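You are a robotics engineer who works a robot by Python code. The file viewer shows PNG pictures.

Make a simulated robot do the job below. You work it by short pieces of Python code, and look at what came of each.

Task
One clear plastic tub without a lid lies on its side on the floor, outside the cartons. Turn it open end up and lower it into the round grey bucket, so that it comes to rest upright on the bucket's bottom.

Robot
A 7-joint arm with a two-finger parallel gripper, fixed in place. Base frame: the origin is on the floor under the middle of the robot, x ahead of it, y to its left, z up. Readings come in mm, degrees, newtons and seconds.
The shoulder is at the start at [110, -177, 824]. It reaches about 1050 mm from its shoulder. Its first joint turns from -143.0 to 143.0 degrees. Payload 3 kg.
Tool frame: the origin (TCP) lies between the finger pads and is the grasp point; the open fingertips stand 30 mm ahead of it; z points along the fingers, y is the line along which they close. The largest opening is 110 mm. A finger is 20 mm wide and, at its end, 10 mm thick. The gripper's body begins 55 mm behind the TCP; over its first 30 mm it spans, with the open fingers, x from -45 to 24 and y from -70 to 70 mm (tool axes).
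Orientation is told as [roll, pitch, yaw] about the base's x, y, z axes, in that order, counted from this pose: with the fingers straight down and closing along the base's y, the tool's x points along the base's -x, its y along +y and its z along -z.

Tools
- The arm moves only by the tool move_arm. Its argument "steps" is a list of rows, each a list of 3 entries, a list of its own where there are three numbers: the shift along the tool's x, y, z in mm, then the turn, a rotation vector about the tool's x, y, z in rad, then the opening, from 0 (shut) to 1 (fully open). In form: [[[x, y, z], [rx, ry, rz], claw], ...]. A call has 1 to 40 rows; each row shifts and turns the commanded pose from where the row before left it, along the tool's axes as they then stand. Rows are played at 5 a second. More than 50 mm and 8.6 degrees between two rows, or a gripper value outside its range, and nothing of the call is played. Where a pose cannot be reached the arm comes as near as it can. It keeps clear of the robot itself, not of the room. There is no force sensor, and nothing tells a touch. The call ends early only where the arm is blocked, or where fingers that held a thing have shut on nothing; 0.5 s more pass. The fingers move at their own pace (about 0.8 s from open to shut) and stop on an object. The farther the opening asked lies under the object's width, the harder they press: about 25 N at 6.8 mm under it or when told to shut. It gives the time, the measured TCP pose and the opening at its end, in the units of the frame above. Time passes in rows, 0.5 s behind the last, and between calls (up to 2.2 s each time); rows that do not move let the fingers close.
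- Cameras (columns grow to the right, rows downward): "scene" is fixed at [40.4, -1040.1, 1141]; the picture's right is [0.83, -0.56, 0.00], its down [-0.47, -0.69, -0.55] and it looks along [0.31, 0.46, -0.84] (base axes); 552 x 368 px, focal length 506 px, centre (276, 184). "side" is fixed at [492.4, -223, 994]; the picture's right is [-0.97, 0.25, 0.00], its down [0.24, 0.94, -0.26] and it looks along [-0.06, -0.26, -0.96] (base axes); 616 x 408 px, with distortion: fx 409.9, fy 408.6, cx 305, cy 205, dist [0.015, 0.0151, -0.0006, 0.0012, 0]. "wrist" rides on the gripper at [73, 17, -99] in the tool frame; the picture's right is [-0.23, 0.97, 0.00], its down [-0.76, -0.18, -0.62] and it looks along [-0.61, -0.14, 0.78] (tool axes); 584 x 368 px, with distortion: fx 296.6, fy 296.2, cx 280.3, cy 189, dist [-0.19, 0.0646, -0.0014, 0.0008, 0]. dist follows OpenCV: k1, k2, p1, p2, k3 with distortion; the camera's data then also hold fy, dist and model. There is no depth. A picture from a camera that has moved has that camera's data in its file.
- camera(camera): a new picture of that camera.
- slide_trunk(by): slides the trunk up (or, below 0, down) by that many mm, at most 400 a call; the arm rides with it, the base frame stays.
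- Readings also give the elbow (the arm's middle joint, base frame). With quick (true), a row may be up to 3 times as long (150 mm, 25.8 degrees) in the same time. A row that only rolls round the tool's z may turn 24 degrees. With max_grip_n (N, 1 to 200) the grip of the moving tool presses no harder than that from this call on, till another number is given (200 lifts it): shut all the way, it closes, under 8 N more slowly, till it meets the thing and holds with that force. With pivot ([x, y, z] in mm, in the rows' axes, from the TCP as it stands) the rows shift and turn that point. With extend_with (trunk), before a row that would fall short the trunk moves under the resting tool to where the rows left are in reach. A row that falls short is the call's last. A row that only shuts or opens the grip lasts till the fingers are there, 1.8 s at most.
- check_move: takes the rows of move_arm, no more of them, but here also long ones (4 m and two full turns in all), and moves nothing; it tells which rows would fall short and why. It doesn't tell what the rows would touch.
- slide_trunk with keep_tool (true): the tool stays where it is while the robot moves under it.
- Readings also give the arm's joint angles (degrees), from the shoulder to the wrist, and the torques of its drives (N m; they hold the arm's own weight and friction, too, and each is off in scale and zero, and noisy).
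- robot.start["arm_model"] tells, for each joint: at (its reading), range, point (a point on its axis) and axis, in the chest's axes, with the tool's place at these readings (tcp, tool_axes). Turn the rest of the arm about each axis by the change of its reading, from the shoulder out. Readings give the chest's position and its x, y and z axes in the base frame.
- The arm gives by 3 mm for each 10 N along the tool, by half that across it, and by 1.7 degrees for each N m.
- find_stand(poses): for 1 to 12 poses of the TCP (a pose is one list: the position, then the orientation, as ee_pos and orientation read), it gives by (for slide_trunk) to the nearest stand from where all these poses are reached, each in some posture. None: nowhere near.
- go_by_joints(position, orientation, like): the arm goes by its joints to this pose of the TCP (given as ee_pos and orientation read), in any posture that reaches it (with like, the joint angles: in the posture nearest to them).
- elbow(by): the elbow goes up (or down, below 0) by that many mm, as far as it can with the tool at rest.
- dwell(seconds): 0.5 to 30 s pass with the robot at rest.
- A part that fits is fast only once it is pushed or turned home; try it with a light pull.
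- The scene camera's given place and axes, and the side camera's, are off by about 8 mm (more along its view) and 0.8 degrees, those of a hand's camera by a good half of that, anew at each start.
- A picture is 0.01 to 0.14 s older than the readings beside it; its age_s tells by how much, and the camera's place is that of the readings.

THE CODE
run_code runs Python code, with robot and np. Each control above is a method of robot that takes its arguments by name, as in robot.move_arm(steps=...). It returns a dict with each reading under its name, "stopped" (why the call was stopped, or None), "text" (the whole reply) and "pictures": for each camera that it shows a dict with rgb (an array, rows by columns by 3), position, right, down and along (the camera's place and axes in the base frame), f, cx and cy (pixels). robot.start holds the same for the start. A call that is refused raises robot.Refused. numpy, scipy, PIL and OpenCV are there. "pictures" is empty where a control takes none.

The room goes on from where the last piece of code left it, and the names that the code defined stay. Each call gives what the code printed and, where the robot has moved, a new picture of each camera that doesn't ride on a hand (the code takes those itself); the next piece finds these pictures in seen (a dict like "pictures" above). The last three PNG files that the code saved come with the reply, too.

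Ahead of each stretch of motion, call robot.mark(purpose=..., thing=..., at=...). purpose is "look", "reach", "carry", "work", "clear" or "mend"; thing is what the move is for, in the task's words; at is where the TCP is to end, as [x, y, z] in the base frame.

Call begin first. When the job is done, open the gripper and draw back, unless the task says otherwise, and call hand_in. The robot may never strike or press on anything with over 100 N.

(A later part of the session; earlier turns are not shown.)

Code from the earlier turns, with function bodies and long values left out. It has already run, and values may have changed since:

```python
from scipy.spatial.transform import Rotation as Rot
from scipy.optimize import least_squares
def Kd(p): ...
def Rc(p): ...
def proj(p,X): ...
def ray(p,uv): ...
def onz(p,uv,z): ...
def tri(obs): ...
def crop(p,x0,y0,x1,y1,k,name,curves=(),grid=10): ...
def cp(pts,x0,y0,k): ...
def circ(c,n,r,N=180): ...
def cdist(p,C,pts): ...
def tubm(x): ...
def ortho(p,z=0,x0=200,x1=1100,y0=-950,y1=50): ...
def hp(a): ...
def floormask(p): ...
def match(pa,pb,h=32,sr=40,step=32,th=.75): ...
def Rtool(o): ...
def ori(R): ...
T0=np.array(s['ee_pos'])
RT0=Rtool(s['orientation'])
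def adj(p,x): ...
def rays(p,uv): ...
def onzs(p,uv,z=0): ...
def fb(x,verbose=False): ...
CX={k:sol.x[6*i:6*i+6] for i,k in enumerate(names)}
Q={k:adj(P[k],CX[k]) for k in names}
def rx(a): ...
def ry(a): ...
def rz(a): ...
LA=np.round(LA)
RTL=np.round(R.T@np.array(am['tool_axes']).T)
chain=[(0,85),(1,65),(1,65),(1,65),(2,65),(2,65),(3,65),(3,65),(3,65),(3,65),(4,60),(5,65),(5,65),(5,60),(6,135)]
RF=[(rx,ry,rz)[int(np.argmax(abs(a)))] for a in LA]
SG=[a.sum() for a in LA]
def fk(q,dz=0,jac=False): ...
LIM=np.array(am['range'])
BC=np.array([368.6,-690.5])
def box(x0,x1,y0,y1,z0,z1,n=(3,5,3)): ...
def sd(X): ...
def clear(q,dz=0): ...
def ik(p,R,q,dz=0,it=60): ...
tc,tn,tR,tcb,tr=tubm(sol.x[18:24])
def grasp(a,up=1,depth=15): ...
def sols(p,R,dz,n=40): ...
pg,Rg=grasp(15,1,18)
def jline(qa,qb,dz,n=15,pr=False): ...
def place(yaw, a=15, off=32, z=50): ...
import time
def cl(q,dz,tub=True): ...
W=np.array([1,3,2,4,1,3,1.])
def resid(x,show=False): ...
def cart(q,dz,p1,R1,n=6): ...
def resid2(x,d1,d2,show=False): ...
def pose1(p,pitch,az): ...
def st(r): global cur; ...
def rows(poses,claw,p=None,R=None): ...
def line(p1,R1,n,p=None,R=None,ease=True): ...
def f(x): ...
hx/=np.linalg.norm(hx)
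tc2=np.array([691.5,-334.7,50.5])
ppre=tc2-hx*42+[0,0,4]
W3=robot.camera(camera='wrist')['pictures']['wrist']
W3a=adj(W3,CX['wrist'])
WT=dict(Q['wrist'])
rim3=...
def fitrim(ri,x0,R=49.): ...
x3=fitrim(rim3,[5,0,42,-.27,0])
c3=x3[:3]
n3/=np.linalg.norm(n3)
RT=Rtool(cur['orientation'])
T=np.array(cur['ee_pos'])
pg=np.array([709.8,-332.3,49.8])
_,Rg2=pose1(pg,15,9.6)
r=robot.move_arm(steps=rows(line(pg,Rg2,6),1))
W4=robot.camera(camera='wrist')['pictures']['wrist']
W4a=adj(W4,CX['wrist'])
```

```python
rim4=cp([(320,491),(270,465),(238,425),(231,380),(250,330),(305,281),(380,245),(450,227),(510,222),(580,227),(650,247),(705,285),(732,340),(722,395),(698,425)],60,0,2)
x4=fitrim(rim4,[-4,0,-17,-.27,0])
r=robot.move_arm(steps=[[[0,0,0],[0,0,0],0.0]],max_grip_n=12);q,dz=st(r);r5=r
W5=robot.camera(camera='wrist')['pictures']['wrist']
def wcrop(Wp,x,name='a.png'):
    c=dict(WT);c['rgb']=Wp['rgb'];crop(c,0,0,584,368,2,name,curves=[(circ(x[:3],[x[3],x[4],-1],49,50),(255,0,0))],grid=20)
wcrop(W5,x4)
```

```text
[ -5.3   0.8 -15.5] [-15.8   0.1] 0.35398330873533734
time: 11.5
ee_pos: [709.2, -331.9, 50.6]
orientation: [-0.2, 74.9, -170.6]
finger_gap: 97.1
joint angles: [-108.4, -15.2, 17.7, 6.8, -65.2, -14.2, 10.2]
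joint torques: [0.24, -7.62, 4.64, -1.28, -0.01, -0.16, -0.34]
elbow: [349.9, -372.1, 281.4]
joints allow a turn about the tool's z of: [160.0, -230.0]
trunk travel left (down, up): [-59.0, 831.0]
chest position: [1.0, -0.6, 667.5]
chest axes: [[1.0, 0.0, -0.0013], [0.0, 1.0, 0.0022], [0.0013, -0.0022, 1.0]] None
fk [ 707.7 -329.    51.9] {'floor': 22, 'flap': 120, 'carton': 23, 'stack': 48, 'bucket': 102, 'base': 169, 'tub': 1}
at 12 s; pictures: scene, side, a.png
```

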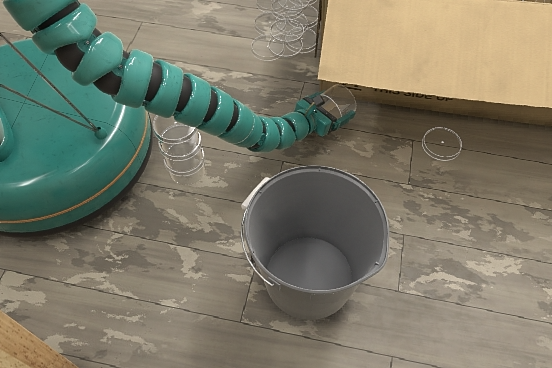

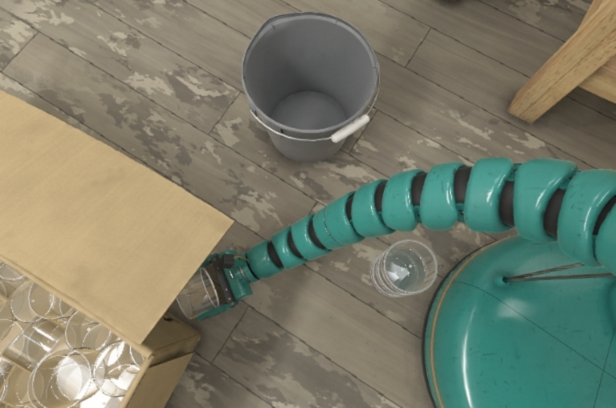

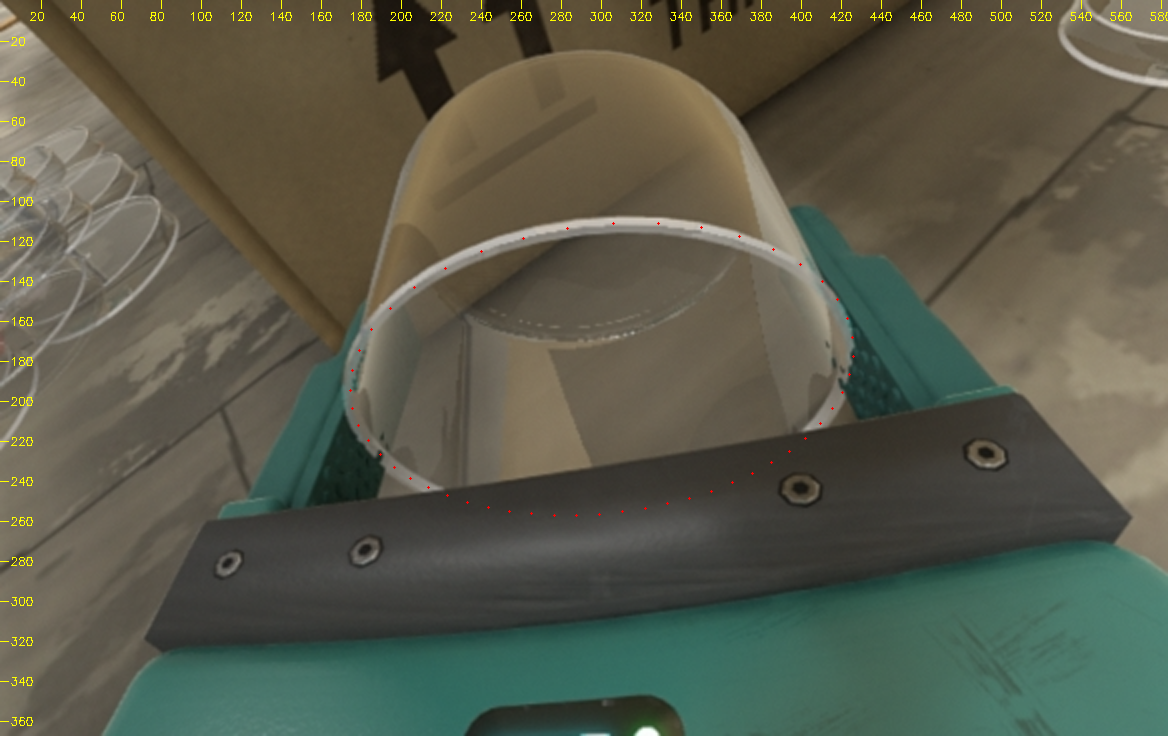

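```python
nT=np.array([x4[3],x4[4],-1]);nT/=np.linalg.norm(nT);cT=np.array([-5.3,0,-16.])
TUB=np.vstack([circ(cT,nT,50,12),circ(cT-62*nT,nT,48,12)])
HAND=np.vstack([box(-45,24,-70,70,-85,-55,(2,3,2)),box(-45,28,-62,62,-115,-115,(2,3,1)),box(-10,10,55,68,-55,30,(2,2,3)),box(-10,10,-68,-55,-55,30,(2,2,3)),box(58,96,2,38,-125,-90,(2,2,2)),TUB])
RAD=np.r_[np.linspace(58,45,14),np.linspace(58,45,13),np.zeros(len(HAND))]
qG=q.copy();dzG=dz
def place(yaw,a=15.5,off=28,z=50):
    d=np.array([np.cos(np.radians(yaw)),np.sin(np.radians(yaw)),0]);a=np.radians(a);U=np.array([0,0,1.])
    zt=-U*np.cos(a)-d*np.sin(a);xt=d*np.cos(a)-U*np.sin(a);R=np.c_[xt,np.cross(zt,xt),zt]
    return np.r_[BC,z]-d*off-R[:,1]*2,R
for yaw in (-60,-20,20,60,100,140,180,220,260):
    p,R=place(yaw,z=345);print('yaw',yaw)
    for seed in ([-110,-22,10,-5,0,30,0],[-110,-22,10,-5,-150,-30,0],[-80,-20,25,-5,-30,30,0],[-135,-20,-15,-5,-140,-30,0]):
        bestq=None
        for j7 in (-120,0,120):
            qq,e=ik(p,R,seed[:6]+[j7],dz)
            if e<.1: bestq=qq;break
        if bestq is None: print('   none');continue
        o=cart(bestq,dz,place(yaw)[0],R,8)
        print('  ',np.round(bestq),'->',np.round(o[-1][0]),round(o[-1][1],1),min(cl(a,dz,False)[0][4] for a,_ in o).round())
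```

```text
yaw -60
   none
   none
   none
   none
yaw -20
   none
   none
   none
   none
yaw 20
   none
   none
   none
code8:36: RuntimeWarning: divide by zero encountered in scalar divide
  q=np.clip(q+dq*min(1,10/abs(dq).max()),LIM[:,0],LIM[:,1])
   none
yaw 60
   none
   none
   none
   none
yaw 100
   none
   none
   none
   none
yaw 140
   none
   none
   none
   none
yaw 180
   none
   none
   none
   none
yaw 220
   none
   none
   none
   none
yaw 260
   none
   none
   none
   none
at 12 s; pictures: none, as the robot has not moved
```

```python
import warnings;warnings.filterwarnings('ignore')
cG=cl(qG,dzG,False)[0]
def bez(a,m,b,t): return a*(1-t)**2+2*m*t*(1-t)+b*t*t
def resid3(x,show=False):
    qM,qA,qB=x[:7],x[7:14],x[14:21];dF,yaw=x[21:];dB=dF+300
    C=[];Ps=[fk(qG,dzG)[0]];Rs=[fk(qG,dzG)[1]];need=[]
    for t in np.linspace(0,1,9)[1:]:
        c,p,R=cl(bez(qG,qM,qA,t),dzG,False);C.append(c);Ps.append(p);Rs.append(R);need.append(np.minimum(45,cG+120*t))
    for t in np.linspace(0,1,7)[1:]:
        c,p,R=cl(qA,dzG+(dB-dzG)*t,False);C.append(c);need.append(np.full(6,45))
    P2=[p];R2=[R]
    for t in np.linspace(0,1,7)[1:]:
        c,p,R=cl(qA+(qB-qA)*t,dB,False);C.append(c);P2.append(p);R2.append(R);need.append(np.r_[45,45,45,45,36,45])
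    C=np.array(C);pt,Rt=place(yaw,z=350)
    e=np.r_[p-pt,200*Rot.from_matrix(Rt@R.T).as_rotvec()]
    pts=fk(qB,dF)[2];arm=(sd(pts[8:14])['bucket']-47).min()
    dp=np.vstack([np.diff(Ps,axis=0),np.diff(P2,axis=0)]);dR=np.vstack([np.diff(Rs,axis=0),np.diff(R2,axis=0)])
    dq=np.r_[(qM-qG)*W,(qA-qM)*W,(qB-qA)*W]
    if show: print('qM',np.round(qM),'qA',np.round(qA),'qB',np.round(qB),np.round(x[21:]),'\n    pA',np.round(Ps[-1]),np.round(Rs[-1][:,2],2),'clear',(C-need).min(0).round(),'arm',round(arm),'e',np.linalg.norm(e).round(1),'len',np.linalg.norm(dp,axis=1).sum().round(),'rot',np.degrees(np.linalg.norm(dR,axis=(1,2)).sum()/2**.5).round())
    return np.r_[np.maximum(need-C,0).ravel()*1.5,e*2,max(35-arm,0)*1.5,dp.ravel()*.08,dR.ravel()*10,dq*.05]
lo=np.r_[np.tile(LIM[:,0]+[8,1.5,1.5,1.5,8,2,8],3),-115,-200];hi=np.r_[np.tile(LIM[:,1]-[8,1.5,1.5,1.5,8,2,8],3),0,400]
seeds=[np.r_[[-70,-18,34,16,-25,-10,-36],[-28,1,34,24,51,-32,13],[25,15,25,5,39,-24,-2],-90,120],
np.r_[[-80,-18,34,16,-45,-5,-10],[-70,-15,33,28,-40,20,-10],[-90,-21,15,0,-10,30,0],-100,-70],
np.r_[[-80,-18,34,16,-45,-5,-10],[-70,-15,33,28,-40,20,-10],[-70,-15,30,-3,-50,26,-100],-100,40],
np.r_[[-80,-18,34,16,-45,-5,-10],[-70,-15,33,28,-40,20,-10],[-90,-20,15,-1,0,23,90],-70,200]]
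out=[]
for x in seeds:
    t0=time.time();r_=least_squares(resid3,np.clip(x,lo+.1,hi-.1),bounds=(lo,hi),x_scale=np.r_[np.tile(1/W,3),5,2],max_nfev=40)
    print(round(r_.cost),round(time.time()-t0),end=' ');resid3(r_.x,True);out.append(r_.x)
```

```text
442 3 qM [-76. -12.  34.   2. -36.   1. -14.] qA [-57.   1.  34.  19.  32. -35.  -4.] qB [ 28.  17.  20.   0.  38. -17. -39.] [-29. 138.] 
    pA [ 601. -221.  115.] [ 0.21 -0.61 -0.76] clear [-1. -1. -0. -1.  7. 71.] arm 34 e 0.7 len 925.0 rot 234.0
6415 2 qM [-40.  -5.  34.   2. -33. -33. -99.] qA [  7.  -5.  34.  30. -41.  34.  19.] qB [-87. -22.  20.   2. -25.  26. -32.] [-94. -13.] 
    pA [235. -58. 244.] [-0.52  0.81 -0.26] clear [ -3.   5.  45.  -6.  -8. -45.] arm 59 e 8.1 len 1911.0 rot 334.0
5107 2 qM [ -76.  -10.   34.    2.   54.  -22. -140.] qA [ -84.   -1.   34.   24. -120.   17.   69.] qB [-77. -16.  26.  -3. -49.  25. -81.] [-85.  33.] 
    pA [353. 278. 126.] [ 0.1   0.6  -0.79] clear [-10.   3. -45.  -6. -27.  18.] arm 29 e 8.3 len 2132.0 rot 223.0
4422 2 qM [-37.  -6.  34.   3. -38. -12. -94.] qA [-50.  -5.  34.  26. -64.  10.  77.] qB [-82. -16.  18.  -3. -15.  18. 148.] [-32. 148.] 
    pA [394. 156. 176.] [-0.    0.89 -0.45] clear [ -8.  27. -26. -12. -34.  -4.] arm 27 e 4.8 len 1913.0 rot 352.0
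at 12 s; pictures: none, as the robot has not moved
```

```python
x=out[0];qM,qA,qB=x[:7],x[7:14],x[14:21];dF,yaw=x[21:];dB=dF+300
qq=qG.copy()
for t in np.linspace(0,1,21):
    qr=bez(qG,qM,qA,t);p,R,_=fk(qr,dzG);qq,e=ik(p,R,qq,dzG)
    print(round(t,2),np.round(p),np.round(R@nT,2),np.round(qr),np.round(qq),round(e,1),cl(qq,dzG,False)[0].astype(int))
qq=qA.copy()
for t in np.linspace(0,1,13):
    qr=qA+(qB-qA)*t;p,R,_=fk(qr,dB);qq,e=ik(p,R,qq,dB)
    print(round(t,2),np.round(p),np.round(R@nT,2),np.round(qr),np.round(qq),round(e,1),cl(qq,dB,False)[0].astype(int))
```

```text
0.0 [ 708. -329.   52.] [-0.98 -0.17 -0.01] [-108.  -15.   18.    7.  -65.  -14.   10.] [-108.  -15.   18.    7.  -65.  -14.   10.] 0.0 [  0 121  23  50 104 171]
0.05 [ 716. -350.   59.] [-1.  -0.1 -0. ] [-105.  -15.   19.    6.  -62.  -13.    8.] [-105.  -15.   19.    6.  -63.  -13.    9.] 0.0 [  8 112  29  51 105 167]
0.1 [ 721. -367.   66.] [-1.   -0.03  0.01] [-102.  -14.   21.    6.  -59.  -12.    6.] [-101.  -14.   21.    6.  -62.  -11.    7.] 0.0 [ 15 104  35  51 106 162]
0.15 [ 725. -380.   74.] [-1.    0.04  0.01] [-99. -14.  22.   6. -55. -11.   4.] [-97. -13.  23.   5. -60. -10.   7.] 0.0 [ 23  96  40  50 109 156]
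0.2 [ 727. -390.   82.] [-1.    0.1   0.01] [-96. -13.  24.   6. -52. -10.   2.] [-94. -12.  24.   5. -59.  -9.   6.] 0.0 [ 31  90  44  48 113 149]
0.25 [ 729. -397.   89.] [-0.99  0.16  0.01] [-93. -13.  25.   6. -48. -10.   0.] [-90. -11.  25.   4. -58.  -9.   6.] 0.0 [ 39  83  46  45 119 142]
0.3 [ 730. -401.   98.] [-0.98  0.22 -0.  ] [-90. -12.  26.   6. -44. -10.  -1.] [-86. -10.  27.   4. -57.  -8.   5.] 0.0 [ 47  77  48  41 126 134]
0.35 [ 731. -402.  106.] [-0.96  0.28 -0.01] [-87. -12.  27.   6. -40. -10.  -2.] [-82.  -9.  28.   4. -56.  -8.   5.] 0.0 [ 56  71  47  36 134 125]
0.4 [ 732. -402.  114.] [-0.94  0.34 -0.02] [-84. -11.  28.   6. -35. -10.  -3.] [-77.  -7.  29.   5. -55.  -8.   4.] 0.0 [ 62  67  47  32 144 116]
0.45 [ 732. -401.  123.] [-0.91  0.4  -0.03] [-82. -10.  29.   7. -31. -11.  -4.] [-71.  -5.  30.   5. -54.  -8.   1.] 0.0 [ 64  63  47  27 156 108]
0.5 [ 731. -400.  130.] [-0.88  0.48 -0.03] [-79. -10.  30.   7. -26. -12.  -5.] [-63.  -3.  30.   6. -51.  -8.  -3.] 0.0 [ 67  62  48  23 167 100]
0.55 [ 729. -398.  137.] [-0.84  0.55 -0.02] [-77.  -9.  31.   8. -21. -13.  -6.] [-56.  -2.  29.   8. -46. -10. -10.] 0.0 [ 70  62  51  20 173  93]
0.6 [ 726. -394.  141.] [-0.78  0.62  0.01] [-74.  -8.  32.   9. -16. -14.  -6.] [-51.  -1.  29.  10. -39. -11. -15.] 0.0 [ 72  64  56  19 175  88]
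0.65 [ 721. -390.  143.] [-0.71  0.7   0.05] [-72.  -7.  32.  10. -11. -16.  -6.] [-48.  -0.  28.  12. -32. -14. -17.] 0.0 [ 74  68  55  18 180  84]
0.7 [ 713. -383.  142.] [-0.64  0.76  0.11] [-69.  -6.  33.  11.  -5. -18.  -7.] [-45.   0.  27.  13. -27. -16. -19.] 0.0 [ 72  71  54  19 190  79]
0.75 [ 702. -371.  137.] [-0.55  0.81  0.19] [-67.  -5.  33.  12.   0. -20.  -6.] [-42.   1.  26.  15. -22. -19. -20.] 0.0 [ 65  73  52  22 203  74]
0.8 [ 689. -355.  130.] [-0.45  0.84  0.29] [-65.  -4.  34.  13.   6. -22.  -6.] [-40.   1.  25.  17. -18. -22. -20.] 0.0 [ 56  77  50  23 220  68]
0.85 [ 672. -331.  122.] [-0.34  0.85  0.4 ] [-63.  -3.  34.  15.  12. -25.  -6.] [-38.   2.  23.  18. -15. -25. -20.] 0.0 [ 47  84  45  24 239  62]
0.9 [ 652. -300.  114.] [-0.23  0.84  0.5 ] [-61.  -2.  34.  16.  19. -28.  -5.] [-36.   3.  21.  20. -12. -29. -21.] 0.0 [ 42  98  42  30 255  56]
0.95 [ 629. -263.  111.] [-0.11  0.8   0.59] [-59.  -0.  34.  18.  25. -31.  -4.] [-35.   3.  19.  22.  -9. -33. -21.] 0.0 [ 41 117  47  35 270  50]
1.0 [ 601. -221.  115.] [-0.    0.75  0.66] [-57.   1.  34.  19.  32. -35.  -4.] [-34.   4.  17.  23.  -8. -37. -22.] 0.0 [ 49 140  72  39 288  46]
0.0 [ 601. -221.  458.] [-0.    0.75  0.66] [-57.   1.  34.  19.  32. -35.  -4.] [-57.   1.  34.  19.  32. -35.  -4.] 0.0 [392 117 119 301 352 362]
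0.08 [ 607. -270.  446.] [0.1  0.68 0.72] [-50.   2.  33.  18.  32. -33.  -7.] [-52.   2.  35.  17.  35. -33.  -6.] 0.0 [380  87 123 296 312 376]
0.17 [ 606. -320.  434.] [0.18 0.6  0.78] [-42.   4.  32.  16.  33. -32. -10.] [-48.   3.  35.  15.  38. -31.  -8.] 0.0 [368  66 139 294 270 390]
0.25 [ 601. -369.  422.] [0.24 0.5  0.83] [-35.   5.  31.  15.  33. -30. -12.] [-45.   4.  35.  12.  41. -29. -12.] 0.0 [357  50 161 293 227 404]
0.33 [ 590. -416.  410.] [0.27 0.4  0.88] [-28.   6.  30.  13.  34. -29. -15.] [-42.   5.  34.   9.  44. -27. -17.] 0.0 [347  44 180 294 185 417]
0.42 [ 575. -461.  398.] [0.28 0.31 0.91] [-21.   8.  29.  11.  34. -27. -18.] [-38.   8.  34.   6.  43. -25. -24.] 0.0 [337  39 211 297 145 430]
0.5 [ 557. -504.  387.] [0.26 0.22 0.94] [-14.   9.  27.  10.  35. -26. -21.] [-28.  11.  32.   3.  40. -23. -30.] 0.0 [328  51 247 302 110 434]
0.58 [ 535. -544.  377.] [0.24 0.14 0.96] [ -7.  10.  26.   8.  35. -24. -24.] [-17.  13.  30.   2.  38. -21. -33.] 0.0 [320  75 288 309  82 437]
0.67 [ 511. -582.  369.] [0.2  0.08 0.98] [  0.  12.  25.   7.  36. -23. -27.] [ -7.  14.  28.   2.  37. -20. -36.] 0.0 [314 108 331 318  63 439]
0.75 [ 483. -618.  361.] [0.15 0.04 0.99] [  7.  13.  24.   5.  36. -21. -30.] [  3.  15.  25.   1.  36. -19. -37.] 0.0 [309 146 376 329  48 441]
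0.83 [ 454. -651.  356.] [0.1  0.01 1.  ] [ 14.  14.  23.   4.  37. -20. -33.] [ 12.  16.  23.   1.  37. -18. -38.] 0.0 [306 187 422 340  43 444]
0.92 [ 422. -682.  352.] [ 0.05 -0.    1.  ] [ 21.  16.  21.   2.  37. -18. -36.] [ 21.  17.  22.   1.  37. -18. -39.] 0.0 [304 229 469 349  51 446]
1.0 [ 388. -711.  350.] [ 0.01 -0.    1.  ] [ 28.  17.  20.   0.  38. -17. -39.] [ 28.  17.  20.   0.  38. -17. -39.] 0.0 [304 274 513 359  67 450]
at 12 s; pictures: none, as the robot has not moved
```

```python
JI=np.array([j for j,_ in chain]);SM=np.zeros((15,7));SM[np.arange(15),JI]=1
def fk(q,dz=0,jac=False):
    p=np.array([110,-177,824.+dz]);R=np.eye(3);pts=np.empty((16,3));ax=np.empty((15,3));pts[0]=p
    qr=np.radians(q);Rs=[RF[j](SG[j]*qr[j]) for j in range(7)]
    for i,(j,L) in enumerate(chain):
        ax[i]=R@LA[j];R=R@Rs[j];p=p-R[:,2]*L;pts[i+1]=p
    if jac: return p,R@RTL,pts,np.vstack([np.cross(ax,p-pts[:15]).T@SM,ax.T@SM])
    return p,R@RTL,pts
def bezn(Pn,t):
    Pn=list(Pn)
    while len(Pn)>1: Pn=[a*(1-t)+b*t for a,b in zip(Pn[:-1],Pn[1:])]
    return Pn[0]
def cpath(x,p0,Rs0,ts,zt=335):
    pe,Re=place(x[12],z=zt);rv=Rot.from_matrix(Re@Rs0.T).as_rotvec()
    return [(bezn([p0,x[0:3],x[3:6],pe],t),Rot.from_rotvec(bezn([np.zeros(3),x[6:9],x[9:12],rv],t)).as_matrix()@Rs0) for t in ts]
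TS=np.linspace(0,1,19)[1:]
def resid4(x,d,show=False):
    p0,Rs0,_=fk(qG,d);path=cpath(x,p0,Rs0,TS)
    n1=len(path);path+=[place(x[12],z=z) for z in (260,190,120,50)]
    qq=qG.copy();C=[];E=[];Qs=[qq]
    for p,R in path:
        qq,e=ik(p,R,qq,d,6);C.append(cl(qq,d,False)[0]);E.append(max(e-.1,0));Qs.append(qq)
        if show: print(np.round(p),np.round(R@nT,2),np.round(qq),round(e,1),C[-1].astype(int))
    C=np.array(C);Qs=np.array(Qs);arm=(sd(fk(qq,d)[2][8:14])['bucket']-47).min()
    mar=np.minimum(Qs-LIM[:,0],LIM[:,1]-Qs)
    dp=np.diff([p0]+[p for p,_ in path[:n1]],axis=0);dR=np.diff([Rs0]+[R for _,R in path[:n1]],axis=0)
    need=np.full((n1,6),48.);need[:,4]=38;need[0,2]=35
    if show: print('arm',arm,'len',np.linalg.norm(dp,axis=1).sum(),'rot',np.degrees(np.linalg.norm(dR,axis=(1,2)).sum()/2**.5))
    return np.r_[np.maximum(need-C[:n1],0).ravel(),np.array(E)*2,max(30-arm,0),np.maximum(2-mar,0).ravel()*4,dp.ravel()*.1,dR.ravel()*15,(np.diff(Qs,axis=0)*W).ravel()*.15]
outs=[]
for d in (-10,):
  for yaw in (100,140,180):
    p0,Rs0,_=fk(qG,d);rv=Rot.from_matrix(place(yaw)[1]@Rs0.T).as_rotvec()
    x=np.r_[550,-280,130,450,-350,380,rv/3,rv*2/3,yaw];t0=time.time()
    r_=least_squares(resid4,x,args=(d,),x_scale=np.r_[[20]*6,[.1]*6,5],diff_step=None,max_nfev=25)
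    print(d,yaw,round(r_.cost),np.round(r_.x,1),round(time.time()-t0));outs.append((r_.cost,d,r_.x))
c_,d,x=min(outs,key=lambda o:o[0]);_=resid4(x,d,True)
```

```text
-10 100 8800 [ 1.183e+02 -1.614e+02 -1.960e+01  7.162e+02 -5.072e+02  5.239e+02
  6.000e-01  2.500e+00  3.000e+00 -4.000e-01 -1.400e+00 -2.000e-01
  1.819e+02] 5
-10 140 39734 [ 5.561e+02 -2.931e+02  1.077e+02  5.013e+02 -4.476e+02  3.640e+02
 -4.000e-01  2.000e-01  6.000e-01 -7.000e-01 -2.000e-01  1.100e+00
  1.898e+02] 5
-10 180 54215 [ 5.573e+02 -2.914e+02  1.189e+02  4.713e+02 -3.859e+02  3.669e+02
 -6.000e-01 -2.000e-01  7.000e-01 -1.200e+00 -3.000e-01  1.400e+00
  1.898e+02] 5
[ 620. -306.   98.] [-0.76 -0.58  0.28] [-123.  -23.   10.   14.  -92.  -17.   35.] 0.0 [ 39  60  80 157  46 303]
[ 552. -291.   93.] [-0.43 -0.81  0.39] [-133.  -24.    4.   11. -126.  -21.   59.] 0.0 [ 30  65 125 130  34 271]
[ 502. -285.   97.] [-0.15 -0.9   0.4 ] [-138.  -23.    1.    9. -143.  -26.   69.] 0.0 [ 34  57 168 101  38 224]
[ 468. -286.  110.] [ 0.03 -0.92  0.38] [-140.  -23.    1.    8. -151.  -29.   69.] 0.0 [ 45  50 179  71  43 195]
[ 446. -294.  129.] [ 0.13 -0.92  0.36] [-133.  -24.    5.    9. -156.  -29.   67.] 0.0 [ 65  49 195  46  43 183]
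[ 436. -308.  154.] [ 0.16 -0.92  0.35] [-112.  -24.   17.    9. -159.  -30.   70.] 0.0 [ 92  55 212  36  41 184]
[ 435. -327.  182.] [ 0.13 -0.93  0.36] [ -96.  -24.   25.    8. -160.  -31.   69.] 0.0 [120  52 231  41  37 193]
[ 441. -351.  213.] [ 0.06 -0.93  0.36] [ -82.  -24.   30.    7. -160.  -31.   66.] 0.0 [152  55 248  58  38 210]
[ 451. -378.  245.] [-0.02 -0.93  0.36] [ -73.  -24.   34.    6. -156.  -32.   59.] 0.0 [184  50 247  88  44 236]
[ 464. -409.  277.] [-0.11 -0.93  0.35] [ -66.  -23.   36.    4. -154.  -32.   51.] 0.0 [215  45 252 125  42 270]
[ 477. -443.  306.] [-0.17 -0.92  0.34] [ -63.  -22.   35.    2. -155.  -34.   43.] 0.0 [245  31 265 165  34 307]
[ 488. -478.  332.] [-0.21 -0.91  0.35] [ -64.  -20.   33.   -2. -155.  -37.   34.] 0.0 [270  50 283 207  34 291]
[ 496. -515.  353.] [-0.22 -0.9   0.38] [ -72.  -20.   28.   -6. -152.  -39.   24.] 0.0 [287  77 305 252  50 286]
[ 497. -552.  368.] [-0.2  -0.86  0.46] [ -79.  -22.   23.   -6. -145.  -39.   10.] 0.0 [296 105 330 286  38 306]
[ 490. -589.  375.] [-0.16 -0.79  0.59] [ -83.  -23.   20.   -6. -145.  -39.   -5.] 0.0 [303 136 361 313  40 320]
[ 472. -625.  373.] [-0.1  -0.64  0.76] [ -82.  -23.   21.   -7. -154.  -39.  -20.] 0.0 [305 169 397 332  45 322]
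[ 442. -659.  360.] [-0.04 -0.38  0.92] [ -82.  -23.   21.   -8. -164.  -39.  -39.] 17.5 [299 214 444 335  47 318]
[ 397. -692.  335.] [0.01 0.   1.  ] [-106.  -18.    4.  -17. -164.  -39.  -63.] 48.7 [265 274 515 250  22 255]
[ 397. -692.  260.] [0.01 0.   1.  ] [-111.  -16.    0.  -17. -164.  -39.  -64.] 25.8 [210 265 503 225  35 236]
[ 397. -692.  190.] [0.01 0.   1.  ] [-122.  -13.   -9.  -17. -151.  -34.  -63.] 0.0 [144 258 495 189  32 196]
[ 397. -692.  120.] [0.01 0.   1.  ] [-125.  -14.   -8.  -12. -153.  -28.  -69.] 0.0 [ 74 273 495 187  20 203]
[ 397. -692.   50.] [0.01 0.   1.  ] [-120.  -19.   -4.    0. -157.  -18.  -82.] 0.2 [  4 298 495 246  12 278]
arm 42.51172376267989 len 834.0878809783444 rot 266.20876163005653
at 12 s; pictures: none, as the robot has not moved
```

```python
pG,RG,_=fk(qG,dzG)
def resid5(x,mode,show=False):
    dp_,rv,qB,d,yaw=x[:3],x[3:6],x[6:13],x[13],x[14]
    C=[];need=[];E=[];Ps=[pG];Rs=[RG];Qs=[qG];qq=qG.copy()
    def add(qq,dd,nd):
        c,p,R=cl(qq,dd,False);C.append(c);need.append(nd);Ps.append(p);Rs.append(R);Qs.append(qq)
        if show>1: print(np.round(p),np.round(R@nT,2),np.round(qq),round(dd),c.astype(int))
    N=np.r_[45,45,45,45,36,45.]
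    if mode=='arm_first':
        for t in np.linspace(0,1,7)[1:]:
            qq,e=ik(pG+dp_*t,Rot.from_rotvec(rv*t).as_matrix()@RG,qq,dzG,8);E.append(max(e-.1,0));add(qq,dzG,np.minimum(N,cG+60*t))
        for t in np.linspace(0,1,7)[1:]: add(qq,dzG+(d-dzG)*t,N)
    else:
        for t in np.linspace(0,1,4)[1:]: add(qq,dzG+(d-dzG)*t,np.r_[0,45,0,45,36,45])
        p0=Ps[-1]
        for t in np.linspace(0,1,7)[1:]:
            qq,e=ik(p0+dp_*t,Rot.from_rotvec(rv*t).as_matrix()@RG,qq,d,8);E.append(max(e-.1,0));add(qq,d,np.minimum(N,cG+60*t))
    qA=qq;n0=len(Ps)
    for t in np.linspace(0,1,15)[1:]: add(qA+(qB-qA)*t,d,N)
    pt,Rt=place(yaw,z=345);e=np.r_[Ps[-1]-pt,200*Rot.from_matrix(Rt@Rs[-1].T).as_rotvec()]
    ee=e*np.r_[.15,.15,.1,.3,.3,.3]
    C=np.array(C);Qs=np.array(Qs);mar=np.minimum(Qs-LIM[:,0],LIM[:,1]-Qs)
    L=np.linalg.norm(np.diff(Ps,axis=0),axis=1).sum();A=np.degrees(np.linalg.norm(np.diff(Rs,axis=0),axis=(1,2)).sum()/2**.5)
    if show: print(mode,'pA',np.round(Ps[n0-1]),'qA',np.round(qA),'qB',np.round(qB),np.round(x[13:]),'\n     e',np.round(e),'clear',(C-need).min(0).round(),'len',round(L),'rot',round(A))
    return np.r_[np.maximum(need-C,0).ravel(),ee,np.array(E)*2,np.maximum(1.5-mar,0).ravel()*4,L*.02,A*.03]
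outs5=[];t0=time.time()
lo=np.r_[[-400]*3,[-2]*3,LIM[:,0]+1.5,-60,-200];hi=np.r_[[400]*3,[2]*3,LIM[:,1]-1.5,300,400]
for mode,d in (('arm_first',230),('arm_first',30),('trunk_first',0)):
    for yaw,seed in ((120,[40,25,15,-5,20,-20,-10]),(180,[40,25,15,-5,30,-20,-80]),(60,[40,25,15,-5,10,-25,50]),(-70,[-90,-21,15,0,-10,30,0]),(40,[-70,-15,30,-3,-50,26,-100]),(140,[-120,-20,-4,-3,-155,-20,-40])):
        qB,e=ik(*place(yaw,z=345),seed,d)
        x=np.r_[-130,30,60,0,.3,0,qB,d,yaw]
        r_=least_squares(resid5,np.clip(x,lo+.1,hi-.1),args=(mode,),bounds=(lo,hi),x_scale=np.r_[[5]*3,[.03]*3,1/W,5,2],max_nfev=30)
        print(len(outs5),round(r_.cost),end=' ');resid5(r_.x,mode,1);outs5.append((r_.cost,mode,r_.x))
print(time.time()-t0)
```

```text
0 579 arm_first pA [ 586. -256.  418.] qA [ -11.   -5.   36.   25.   61.   -9. -139.] qB [ 41.  27.  15.  -9.  23. -11. -49.] [226. 141.] 
     e [ 23. -18.  14.  -0.  -2.  -0.] clear [ -3.  -6.  -8. -10.  -0.  77.] len 1214 rot 237
1 511 arm_first pA [ 586. -254.  411.] qA [ -11.   -5.   36.   25.   61.   -9. -141.] qB [  43.   23.   15.   -3.   29.  -22. -103.] [218. 199.] 
     e [ 14. -17.  10.  -1.   0.  -1.] clear [ -2.  -5.  -9. -10.  -0.  77.] len 1104 rot 194
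2 603 arm_first pA [ 582. -257.  412.] qA [  -8.   -6.   35.   24. -106.    7.   13.] qB [ 28.  23.  18.  -6.  -4. -13.  56.] [213.  66.] 
     e [ 24.  -4. -22.   9.  -2.  -0.] clear [ 3. -6. -6. -9. -0. 71.] len 1453 rot 290
3 518 arm_first pA [ 586. -256.  469.] qA [ -11.   -6.   36.   24.   63.   -8. -135.] qB [-82. -22.  21.   3.  -6.  25.  37.] [277. -91.] 
     e [14. 44. 68. -1.  4. -0.] clear [ -4.  -4.  -9. -10.  -4.  77.] len 1007 rot 152
4 2671 arm_first pA [ 574. -268.  441.] qA [ -10.   -7.   36.   25.   58.   -5. -156.] qB [ -85.  -22.   22.    0.  -30.   26. -126.] [246.  81.] 
     e [ -2.   1.  75. -35. -33.   2.] clear [  1. -14.  -2. -22. -43.  79.] len 1096 rot 137
5 5598 arm_first pA [ 583. -269.  422.] qA [ -13.   -6.   34.   23. -107.    6.   17.] qB [-125.  -13.   -7.  -11. -159.  -21.   20.] [243.  92.] 
     e [ 32. -18.   3.  -1.  56.  -5.] clear [ -9. -19.  -4. -19. -58.  67.] len 1286 rot 150
6 3035 arm_first pA [ 593. -325.  212.] qA [-25.  -9.  36.  20. -14.  -1. -98.] qB [ 17.  35.  33.  -8.  -5. -18. -71.] [ 35. 169.] 
     e [ 53. -45.  28.  23. -10.   1.] clear [ -8. -46.   3. -12.  -6.  94.] len 1180 rot 234
7 2009 arm_first pA [ 594. -256.  249.] qA [ -11.   -5.   34.   24. -105.    7.   22.] qB [ 20.  35.  32.  -8.  -7. -17. -25.] [ 50. 124.] 
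     e [ 43. -48.  43.  -4.   5.   0.] clear [  3. -45. -10. -10.  36.  66.] len 1567 rot 271
8 2292 arm_first pA [ 605. -300.  258.] qA [-26.  -9.  36.  20. -74.  -2. -22.] qB [ 13.  35.  34. -11. -36. -15.  61.] [60. 62.] 
     e [23. -0. -1. -1. -3.  2.] clear [  3. -45.  -2. -18.   7.  91.] len 1403 rot 275
9 3927 arm_first pA [ 602. -258.  275.] qA [ -22.   -7.   36.   22.   41.   -3. -130.] qB [-74. -22.  33.  -2.  -6.  36.  81.] [  82. -121.] 
     e [ 47. 117.  10. -42. -48. -10.] clear [  3. -12. -11. -15. -39.  87.] len 691 rot 189
10 6746 arm_first pA [ 582. -303.  231.] qA [ -19.   -8.   36.   22.   30.   -2. -122.] qB [-78. -14.  33. -12. -61.  35. -63.] [51.  1.] 
     e [ -1.  -6. -19.  22.   6.  10.] clear [ -7. -15.   2. -19. -54.  88.] len 815 rot 129
11 6044 arm_first pA [ 600. -280.  267.] qA [-33. -10.  36.  20. -58.  -3. -32.] qB [-117.  -11.  -25.  -15. -140.  -37.   62.] [85. 33.] 
     e [-288.   29.  -78.  -67.   40.    9.] clear [-13. -18.  -5. -28. -35.  85.] len 1126 rot 140
12 12075 trunk_first pA [ 560. -264.  185.] qA [ -11.   -7.   36.   25.   56.   -6. -144.] qB [ 73.  33.   0. -13.  10. -13.  -7.] [ 7. 98.] 
     e [-50. -68. -97. -34.  16. -29.] clear [  8. -21.   0.  16. -55. 116.] len 1049 rot 271
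13 8860 trunk_first pA [ 564. -258.  209.] qA [  -7.   -7.   36.   30.   18.  -14. -127.] qB [ 79.  34.  -3. -15.  37. -18. -78.] [ -5. 159.] 
     e [-22.  13. -97. -67.  36.  -8.] clear [-15. -28.  -2.  14. -48. 106.] len 1091 rot 243
14 2405 trunk_first pA [ 574. -299.  169.] qA [-24.  -9.  35.  20. -71.  -1. -32.] qB [ 10.  35.  34.  -8. -37. -20.  56.] [-0. 61.] 
     e [ 23. -14.  -6.  -2. -26.  -9.] clear [ 25. -48.   3.  15.   1. 123.] len 1334 rot 278
15 12224 trunk_first pA [ 602. -239.  192.] qA [-28.  -8.  36.  22.   1.  -4. -95.] qB [-64. -22.  32.  -5. -19.  30.  10.] [  7. -64.] 
     e [   1. -104.  -22.   69.   42.   13.] clear [-18. -16. -15.  16. -87. 126.] len 936 rot 113
16 6393 trunk_first pA [ 527. -273.  149.] qA [ -25.  -10.   36.   22.   62.   -5. -158.] qB [ -78.  -15.   34.  -13.  -81.   37. -108.] [34. 30.] 
     e [-79. -29.  54.  15. -57.  -7.] clear [ 36. -33.   6.  19. -45. 135.] len 1023 rot 193
17 15159 trunk_first pA [ 516. -304.  186.] qA [-78. -24.  36.  24. -30. -20. -18.] qB [-136.  -15.  -23.  -15. -129.  -36.   40.] [43. 85.] 
     e [ 11.   4.  -8. -67.  63.  11.] clear [ 39. -48.  10.  -5. -51. 119.] len 982 rot 167
62.80208110809326
at 12 s; pictures: none, as the robot has not moved
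```

```python
def resid6(x,show=False):
    dp_,rv,qA,qB,d,yaw=x[:3],x[3:6],x[6:13],x[13:20],x[20],x[21]
    C=[];need=[];E=[];Ps=[pG];Rs=[RG];Qs=[qG];qq=qG.copy()
    def add(qq,dd,nd):
        c,p,R=cl(qq,dd,False);C.append(c);need.append(nd);Ps.append(p);Rs.append(R);Qs.append(qq)
        if show>1: print(np.round(p),np.round(R@nT,2),np.round(qq),round(dd),c.astype(int))
    N=np.r_[35,50,45,45,36,45.]
    for t in np.linspace(0,1,4)[1:]:
        qq,e=ik(pG+dp_*t,Rot.from_rotvec(rv*t).as_matrix()@RG,qq,dzG,8);E.append(max(e-.1,0));add(qq,dzG,cG+(N-cG)*t if False else np.minimum(N,cG+35*t))
    qL=qq
    for t in np.linspace(0,1,9)[1:]: add(qL+(qA-qL)*t,dzG,N)
    n0=len(Ps)
    for t in np.linspace(0,1,8)[1:]: add(qA,dzG+(d-dzG)*t,N)
    for t in np.linspace(0,1,11)[1:]: add(qA+(qB-qA)*t,d,N)
    pt,Rt=place(yaw,z=350);e=np.r_[Ps[-1]-pt,200*Rot.from_matrix(Rt@Rs[-1].T).as_rotvec()]
    C=np.array(C);Qs=np.array(Qs);mar=np.minimum(Qs-LIM[:,0],LIM[:,1]-Qs)
    arm=(sd(fk(qB,d-300)[2][8:14])['bucket']-47).min()
    L=np.linalg.norm(np.diff(Ps,axis=0),axis=1).sum();A=np.degrees(np.linalg.norm(np.diff(Rs,axis=0),axis=(1,2)).sum()/2**.5)
    if show: print('dp',np.round(dp_),np.round(np.degrees(rv)),'qL',np.round(qL),'pA',np.round(Ps[n0-1]),'qA',np.round(qA),'qB',np.round(qB),np.round(x[20:]),'\n     e',np.round(e),'clear',(C-need).min(0).round(),'len',round(L),'rot',round(A),'arm',round(arm))
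    return np.r_[np.maximum(need-C,0).ravel(),e*.6,np.array(E)*2,np.maximum(1.5-mar,0).ravel()*4,max(35-arm,0),np.diff(Ps,axis=0).ravel()*.1,np.diff(Rs,axis=0).ravel()*12,L*.01]
outs6=[];t0=time.time()
lo=np.r_[[-150,-100,20],[-.6]*3,LIM[:,0]+1.5,LIM[:,0]+1.5,180,-200];hi=np.r_[[0,100,150],[.6]*3,LIM[:,1]-1.5,LIM[:,1]-1.5,300,400]
for qA in ([-28,1,34,24,51,-32,13],[-57,1,34,19,32,-35,-4],[-20,-6,34,26,-70,10,-20],[-40,-8,34,26,-40,25,-20],[-130,-22,1,9,-143,-26,69]):
    for yaw,seed in ((120,[40,25,15,-5,20,-20,-10]),(-70,[-90,-21,15,0,-10,30,0]),(20,[-70,-15,30,-3,-50,26,-80]),(140,[-120,-20,-4,-3,-155,-20,-40])):
        if (qA[5]<-30)!=(yaw==120) or (qA[0]==-130)!=(yaw==140): continue
        qB,e=ik(*place(yaw,z=350),seed,220)
        x=np.r_[-70,0,40,0,.2,0,qA,qB,220,yaw]
        r_=least_squares(resid6,np.clip(x,lo+.1,hi-.1),bounds=(lo,hi),x_scale=np.r_[[5]*3,[.03]*3,1/W,1/W,5,2],max_nfev=60)
        print(len(outs6),round(r_.cost),end=' ');resid6(r_.x,1);outs6.append((r_.cost,r_.x))
print(time.time()-t0)
```

```text
0 295 dp [-53. -11.  61.] [ 14.  16. -20.] qL [-36.  -7.  36.  18.   9.  -6. -83.] pA [ 493. -330.  126.] qA [ -9.  -1.  32.  31.  34. -37. -77.] qB [  36.   18.   20.    6.   34.  -31. -130.] [187. 238.] 
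     e [ 1.  1.  2.  1. -0. -0.] clear [-1. -1. -0. -1. 11. 60.] len 896 rot 168 arm 34
1 303 dp [ -5. -63.  59.] [ 11.  10. -27.] qL [-59.  -8.  34.  11. -11.  -6. -54.] pA [ 504. -317.  116.] qA [-25.  -2.  34.  28.  34. -37. -54.] qB [  37.   17.   19.    6.   36.  -30. -118.] [201. 225.] 
     e [ 1.  1.  2.  1. -0.  0.] clear [-0. -1. -1. -1. -0. 75.] len 968 rot 181 arm 34
2 1059 dp [-66.   1.  59.] [ 10.  14. -10.] qL [-38.  -8.  36.  17. -20.  -3. -60.] pA [ 422. -337.  121.] qA [ 23.  -7.  34.  22. -42.  18.  -8.] qB [-90. -21.  17.   2. -20.  23.  -5.] [292. -44.] 
     e [-13.  22.  34.  14.   5.  -1.] clear [  1.   3.   2.  -3. -10.  24.] len 1392 rot 178 arm 64
3 9693 dp [-65.   7.  49.] [-3. 11. -2.] qL [-48. -11.  36.  15. -58.  -4. -27.] pA [ 608. -400.  175.] qA [  1.  -3.  32.  20. -57.   5. 102.] qB [-87. -17.  19.  -3. -34.  26. -23.] [237. -28.] 
     e [ -9.   1. -22.  31.  12.   2.] clear [ -9. -51.   2.  -3. -47.  57.] len 1304 rot 319 arm 27
4 1424 dp [-73.  28.  67.] [-2. 13.  1.] qL [-26.  -6.  34.  19. -90.   2. -16.] pA [ 403. -188.  235.] qA [ 14.   2.  34.  26. -56.  36. -13.] qB [-92. -22.  15.   4. -13.  24.  -2.] [267. -51.] 
     e [-24.  38.  15.  -3.   1.  -0.] clear [  5.   2.  -0.  -1. -15.  -5.] len 1665 rot 236 arm 62
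5 1006 dp [-65.  16.  53.] [ 2. 14. -5.] qL [-40.  -9.  36.  17. -20.  -2. -68.] pA [ 410. -174.  234.] qA [-17.  -3.  33.  13. -21.  37. -30.] qB [-85. -20.  19.  -1. -18.  28.   6.] [255. -59.] 
     e [-6. 23. 30.  6.  3. -1.] clear [  5.   8.  -1.  -1. -10.  67.] len 1420 rot 233 arm 73
6 2192 dp [-78.  12.  34.] [7. 4. 5.] qL [-90. -20.  26.  16. -59. -17.   3.] pA [ 463. -191.   95.] qA [-138.  -22.    1.   12. -130.  -31.   47.] qB [-131.  -12.  -15.  -15. -156.  -28.   27.] [229.  90.] 
     e [-30. -20.  36.  -9.  22.  -3.] clear [ -5.  -8.   5.  -1. -34. 105.] len 1247 rot 187 arm 31
53.58159160614014
at 12 s; pictures: none, as the robot has not moved
```

```python
def resid7(x):
    return np.r_[resid6(x),np.degrees(x[3:6])*[.6,.15,.4]]
r_=least_squares(resid7,np.clip(outs6[0][1],lo+.01,hi-.01),bounds=(lo,hi),x_scale=np.r_[[5]*3,[.03]*3,1/W,1/W,5,2],max_nfev=150)
X7=r_.x;print(r_.cost);_=resid6(X7,2)
pL=pG+X7[:3];RL=Rot.from_rotvec(X7[3:6]).as_matrix()@RG
for qq,e in cart(qG,dzG,pL,RL,10): print(np.round(qq),round(e,1),cl(qq,dzG,False)[0].astype(int))
```

```text
312.6520349617608
[ 691. -331.   70.] [-0.99 -0.1   0.07] [-86. -15.  27.  10. -59. -10.  -4.] -72 [ 17  96  33  53 103 178]
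[ 675. -333.   87.] [-0.99 -0.03  0.16] [-61. -11.  33.  12. -49.  -5. -29.] -72 [ 32  71  44  44 116 154]
[ 659. -334.  105.] [-0.97  0.04  0.25] [-42.  -8.  36.  16.   4.  -5. -92.] -72 [ 46  49  56  49 128 142]
[ 653. -344.  105.] [-0.94  0.19  0.27] [-38.  -7.  36.  18.   9.  -9. -92.] -72 [ 46  49  63  43 140 135]
[ 642. -351.  103.] [-0.89  0.33  0.32] [-34.  -6.  35.  20.  13. -13. -93.] -72 [ 42  50  75  43 149 129]
[ 625. -353.  100.] [-0.8   0.44  0.39] [-30.  -5.  35.  22.  17. -17. -94.] -72 [ 38  53  89  49 156 123]
[ 605. -350.   99.] [-0.71  0.52  0.47] [-26.  -4.  34.  23.  22. -21. -94.] -72 [ 34  57 104  59 163 118]
[ 583. -344.  100.] [-0.6   0.58  0.56] [-22.  -3.  34.  25.  26. -25. -95.] -72 [ 34  62 119  70 169 115]
[ 558. -335.  106.] [-0.49  0.61  0.63] [-18.  -2.  33.  27.  30. -29. -96.] -72 [ 39  68 134  81 175 112]
[ 532. -326.  116.] [-0.38  0.62  0.68] [-14.  -1.  33.  29.  35. -33. -96.] -72 [ 49  73 151  88 179 111]
[ 505. -318.  132.] [-0.27  0.64  0.72] [-10.  -0.  32.  30.  39. -37. -97.] -72 [ 66  78 168  81 184 110]
[ 505. -318.  168.] [-0.27  0.64  0.72] [-10.  -0.  32.  30.  39. -37. -97.] -36 [102  65 168  88 178 143]
[ 505. -318.  204.] [-0.27  0.64  0.72] [-10.  -0.  32.  30.  39. -37. -97.] 0 [138  69 168  98 165 177]
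[ 505. -318.  240.] [-0.27  0.64  0.72] [-10.  -0.  32.  30.  39. -37. -97.] 36 [174  74 168 118 158 212]
[ 505. -318.  276.] [-0.27  0.64  0.72] [-10.  -0.  32.  30.  39. -37. -97.] 73 [210  52 168 141 159 246]
[ 505. -318.  312.] [-0.27  0.64  0.72] [-10.  -0.  32.  30.  39. -37. -97.] 109 [247  48 170 160 167 269]
[ 505. -318.  349.] [-0.27  0.64  0.72] [-10.  -0.  32.  30.  39. -37. -97.] 145 [283  61 177 180 182 288]
[ 505. -318.  385.] [-0.27  0.64  0.72] [-10.  -0.  32.  30.  39. -37. -97.] 181 [319  81 179 201 200 306]
[ 517. -380.  390.] [-0.18  0.64  0.75] [  -5.    2.   30.   28.   37.  -37. -103.] 181 [324  51 201 230 161 347]
[ 516. -439.  391.] [-0.09  0.61  0.79] [   0.    3.   29.   26.   36.  -37. -109.] 181 [326  49 226 255 125 346]
[ 505. -492.  388.] [-0.02  0.57  0.82] [   6.    5.   27.   23.   34.  -36. -115.] 181 [324  71 266 276  94 347]
[ 487. -538.  383.] [0.03 0.5  0.86] [  11.    7.   25.   21.   32.  -36. -122.] 181 [319 107 309 292  69 351]
[ 466. -576.  375.] [0.07 0.42 0.9 ] [  17.    9.   23.   19.   30.  -36. -128.] 181 [313 144 351 304  52 359]
[ 444. -605.  366.] [0.09 0.34 0.94] [  22.   11.   21.   16.   28.  -35. -134.] 181 [307 177 388 312  44 370]
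[ 422. -627.  358.] [0.09 0.25 0.96] [  28.   13.   19.   14.   27.  -35. -140.] 181 [302 205 422 318  40 384]
[ 403. -642.  353.] [0.07 0.16 0.98] [  33.   15.   18.   12.   25.  -35. -146.] 181 [299 228 450 322  47 402]
[ 386. -654.  350.] [0.04 0.08 1.  ] [  38.   17.   16.   10.   23.  -34. -152.] 181 [301 245 475 324  58 422]
[ 371. -662.  352.] [-0.  0.  1.] [  44.   18.   14.    7.   21.  -34. -158.] 181 [306 260 498 326  68 439]
dp [-49.  -5.  53.] [ -1.  15. -12.] qL [-42.  -8.  36.  16.   4.  -5. -92.] pA [ 505. -318.  132.] qA [-10.  -0.  32.  30.  39. -37. -97.] qB [  44.   18.   14.    7.   21.  -34. -158.] [181. 271.] 
     e [ 1.  1.  2. -0. -0. -0.] clear [-0. -1. -1. -1.  5. 66.] len 901 rot 154 arm 34
[-101.  -15.   21.    8.  -63.  -13.    6.] 0.0 [  6 114  26  52 102 176]
[-95. -15.  24.   9. -62. -12.   1.] 0.0 [ 12 106  29  52 102 178]
[-89. -15.  26.  10. -60. -11.  -3.] 0.0 [ 16  98  32  53 103 178]
[-82. -14.  28.  10. -57.  -9.  -8.] 0.0 [ 20  91  36  51 105 176]
[-75. -13.  31.  11. -55.  -8. -13.] 0.0 [ 24  83  39  49 108 171]
[-67. -12.  32.  12. -52.  -6. -21.] 0.0 [ 29  76  42  47 112 163]
[-58. -10.  34.  13. -46.  -5. -34.] 0.0 [ 33  69  46  44 117 151]
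[-56. -10.  35.  14. -30.  -5. -48.] 0.0 [ 37  62  49  49 119 158]
[-50. -10.  36.  15. -14.  -5. -67.] 0.0 [ 42  55  52  50 123 153]
[-41.  -8.  36.  16.   5.  -5. -93.] 0.0 [ 46  49  56  50 128 142]
at 12 s; pictures: none, as the robot has not moved
```

```python
def resid8(x):
    qq=qG.copy()
    for t in (1/3,2/3,1): qq,e=ik(pG+x[:3]*t,Rot.from_rotvec(x[3:6]*t).as_matrix()@RG,qq,dzG,8)
    return np.r_[resid6(x),np.degrees(x[3:6])*[.6,.15,.3],max(qq[2]-32.5,0)*10,max(qq[5]+7,0)*10,max(-130-x[19],0)*.5]
res8=[]
for dp0,rv0 in (([-28,-3,30],[0,.15,-.12]),([-70,10,25],[0,.3,-.05]),([0,-50,40],[0,.05,-.3])):
    x=X7.copy();x[:3]=dp0;x[3:6]=rv0
    r_=least_squares(resid8,np.clip(x,lo+.01,hi-.01),bounds=(lo,hi),x_scale=np.r_[[5]*3,[.03]*3,1/W,1/W,5,2],max_nfev=100)
    print(r_.cost);_=resid6(r_.x,1);res8.append((r_.cost,r_.x))
X8=min(res8,key=lambda a:a[0])[1];_=resid6(X8,2)
```

```text
350.26893454816786
dp [ -39. -100.   50.] [  3.   9. -27.] qL [-48.  -7.  33.  12. -23.  -7. -57.] pA [ 458. -438.  110.] qA [  5.  -0.  34.  27.  49. -33. -82.] qB [  35.   18.   20.    6.   34.  -32. -132.] [180. 240.] 
     e [ 1.  0.  3.  0. -1. -0.] clear [-1. -2. 16. -4. -1. 70.] len 897 rot 174 arm 34
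931.7838200127535
dp [-53. -50.  50.] [  2.  16. -21.] qL [-42.  -8.  36.  16.   4.  -7. -84.] pA [ 457. -438.  129.] qA [ -1.  -1.  32.  29.  31. -37. -67.] qB [  33.   18.   21.    5.   35.  -31. -131.] [180. 238.] 
     e [ 1.  1.  2.  1. -0. -0.] clear [-1. -2.  8. -6. -1. 62.] len 819 rot 176 arm 34
528.2424440034849
dp [ -6. -54.  61.] [ 12.   6. -19.] qL [-67. -11.  33.  10. -48.  -7. -10.] pA [ 592. -240.  148.] qA [-22.   4.  34.  23.  64. -33. -66.] qB [  45.   18.   14.    7.   28.  -32. -132.] [199. 243.] 
     e [ 1.  1.  3. -0. -1. -0.] clear [ 0. -3. -1. -8. 13. 72.] len 1149 rot 182 arm 34
[ 695. -362.   69.] [-1.   -0.01  0.03] [-87. -14.  25.   9. -59. -11.  -3.] -72 [ 18  98  50  47 100 166]
[ 682. -396.   86.] [-0.99  0.14  0.08] [-65. -10.  30.  10. -52.  -7. -21.] -72 [ 33  76  79  40 107 141]
[ 668. -429.  102.] [-0.95  0.3   0.14] [-48.  -7.  33.  12. -23.  -7. -57.] -72 [ 47  54 110  46 109 131]
[ 655. -454.  115.] [-0.87  0.47  0.12] [-42.  -6.  33.  14. -14. -10. -61.] -72 [ 61  48 137  41 117 125]
[ 634. -477.  119.] [-0.76  0.63  0.16] [-35.  -6.  33.  16.  -5. -13. -64.] -72 [ 65  61 170  42  97 121]
[ 608. -493.  116.] [-0.63  0.74  0.24] [-28.  -5.  34.  18.   4. -17. -67.] -72 [ 58  77 194  48  73 118]
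[ 578. -499.  109.] [-0.49  0.8   0.36] [-22.  -4.  34.  20.  13. -20. -70.] -72 [ 48  74 208  58  53 116]
[ 548. -494.  103.] [-0.35  0.8   0.49] [-15.  -3.  34.  22.  22. -23. -73.] -72 [ 38  72 220  72  42 115]
[ 519. -480.   99.] [-0.23  0.76  0.61] [ -9.  -2.  34.  24.  31. -27. -76.] -72 [ 34  70 229  87  37 115]
[ 489. -460.  102.] [-0.12  0.69  0.72] [ -2.  -1.  34.  25.  40. -30. -79.] -72 [ 35  72 237 104  35 116]
[ 458. -438.  110.] [-0.03  0.6   0.8 ] [  5.  -0.  34.  27.  49. -33. -82.] -72 [ 44  79 246  95  35 117]
[ 458. -438.  146.] [-0.03  0.6   0.8 ] [  5.  -0.  34.  27.  49. -33. -82.] -36 [ 80  64 246  97  37 152]
[ 458. -438.  182.] [-0.03  0.6   0.8 ] [  5.  -0.  34.  27.  49. -33. -82.] 0 [116  55 246 105  58 185]
[ 458. -438.  218.] [-0.03  0.6   0.8 ] [  5.  -0.  34.  27.  49. -33. -82.] 36 [152  49 246 116  47 220]
[ 458. -438.  254.] [-0.03  0.6   0.8 ] [  5.  -0.  34.  27.  49. -33. -82.] 72 [188  49 246 136  35 255]
[ 458. -438.  290.] [-0.03  0.6   0.8 ] [  5.  -0.  34.  27.  49. -33. -82.] 108 [224  49 247 161  45 281]
[ 458. -438.  326.] [-0.03  0.6   0.8 ] [  5.  -0.  34.  27.  49. -33. -82.] 144 [260  54 253 183  67 296]
[ 458. -438.  362.] [-0.03  0.6   0.8 ] [  5.  -0.  34.  27.  49. -33. -82.] 180 [296  63 261 202  94 315]
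[ 463. -489.  372.] [0.02 0.58 0.81] [  8.   2.  33.  25.  47. -33. -87.] 180 [306  99 294 240  74 353]
[ 459. -536.  378.] [0.06 0.55 0.83] [ 11.   4.  32.  23.  46. -33. -92.] 180 [313 137 334 271  60 358]
[ 449. -576.  380.] [0.09 0.5  0.86] [ 14.   5.  30.  21.  44. -33. -97.] 180 [316 169 373 296  53 359]
[ 435. -608.  378.] [0.12 0.45 0.89] [  17.    7.   29.   19.   43.  -33. -102.] 180 [316 199 409 314  53 364]
[ 421. -634.  374.] [0.13 0.38 0.92] [  20.    9.   27.   17.   41.  -33. -107.] 180 [313 225 442 326  57 371]
[ 407. -652.  369.] [0.12 0.31 0.94] [  23.   11.   26.   14.   40.  -32. -112.] 180 [309 245 469 334  64 381]
[ 397. -663.  362.] [0.11 0.23 0.97] [  26.   13.   25.   12.   38.  -32. -117.] 180 [306 260 489 337  70 393]
[ 389. -669.  357.] [0.08 0.16 0.98] [  29.   14.   23.   10.   37.  -32. -122.] 180 [303 269 502 336  72 408]
[ 385. -670.  353.] [0.05 0.08 1.  ] [  32.   16.   22.    8.   35.  -32. -127.] 180 [303 272 507 334  71 426]
[ 385. -667.  353.] [0.   0.01 1.  ] [  35.   18.   20.    6.   34.  -32. -132.] 180 [307 267 506 330  68 435]
dp [ -39. -100.   50.] [  3.   9. -27.] qL [-48.  -7.  33.  12. -23.  -7. -57.] pA [ 458. -438.  110.] qA [  5.  -0.  34.  27.  49. -33. -82.] qB [  35.   18.   20.    6.   34.  -32. -132.] [180. 240.] 
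     e [ 1.  0.  3.  0. -1. -0.] clear [-1. -2. 16. -4. -1. 70.] len 897 rot 174 arm 34
at 12 s; pictures: none, as the robot has not moved
```

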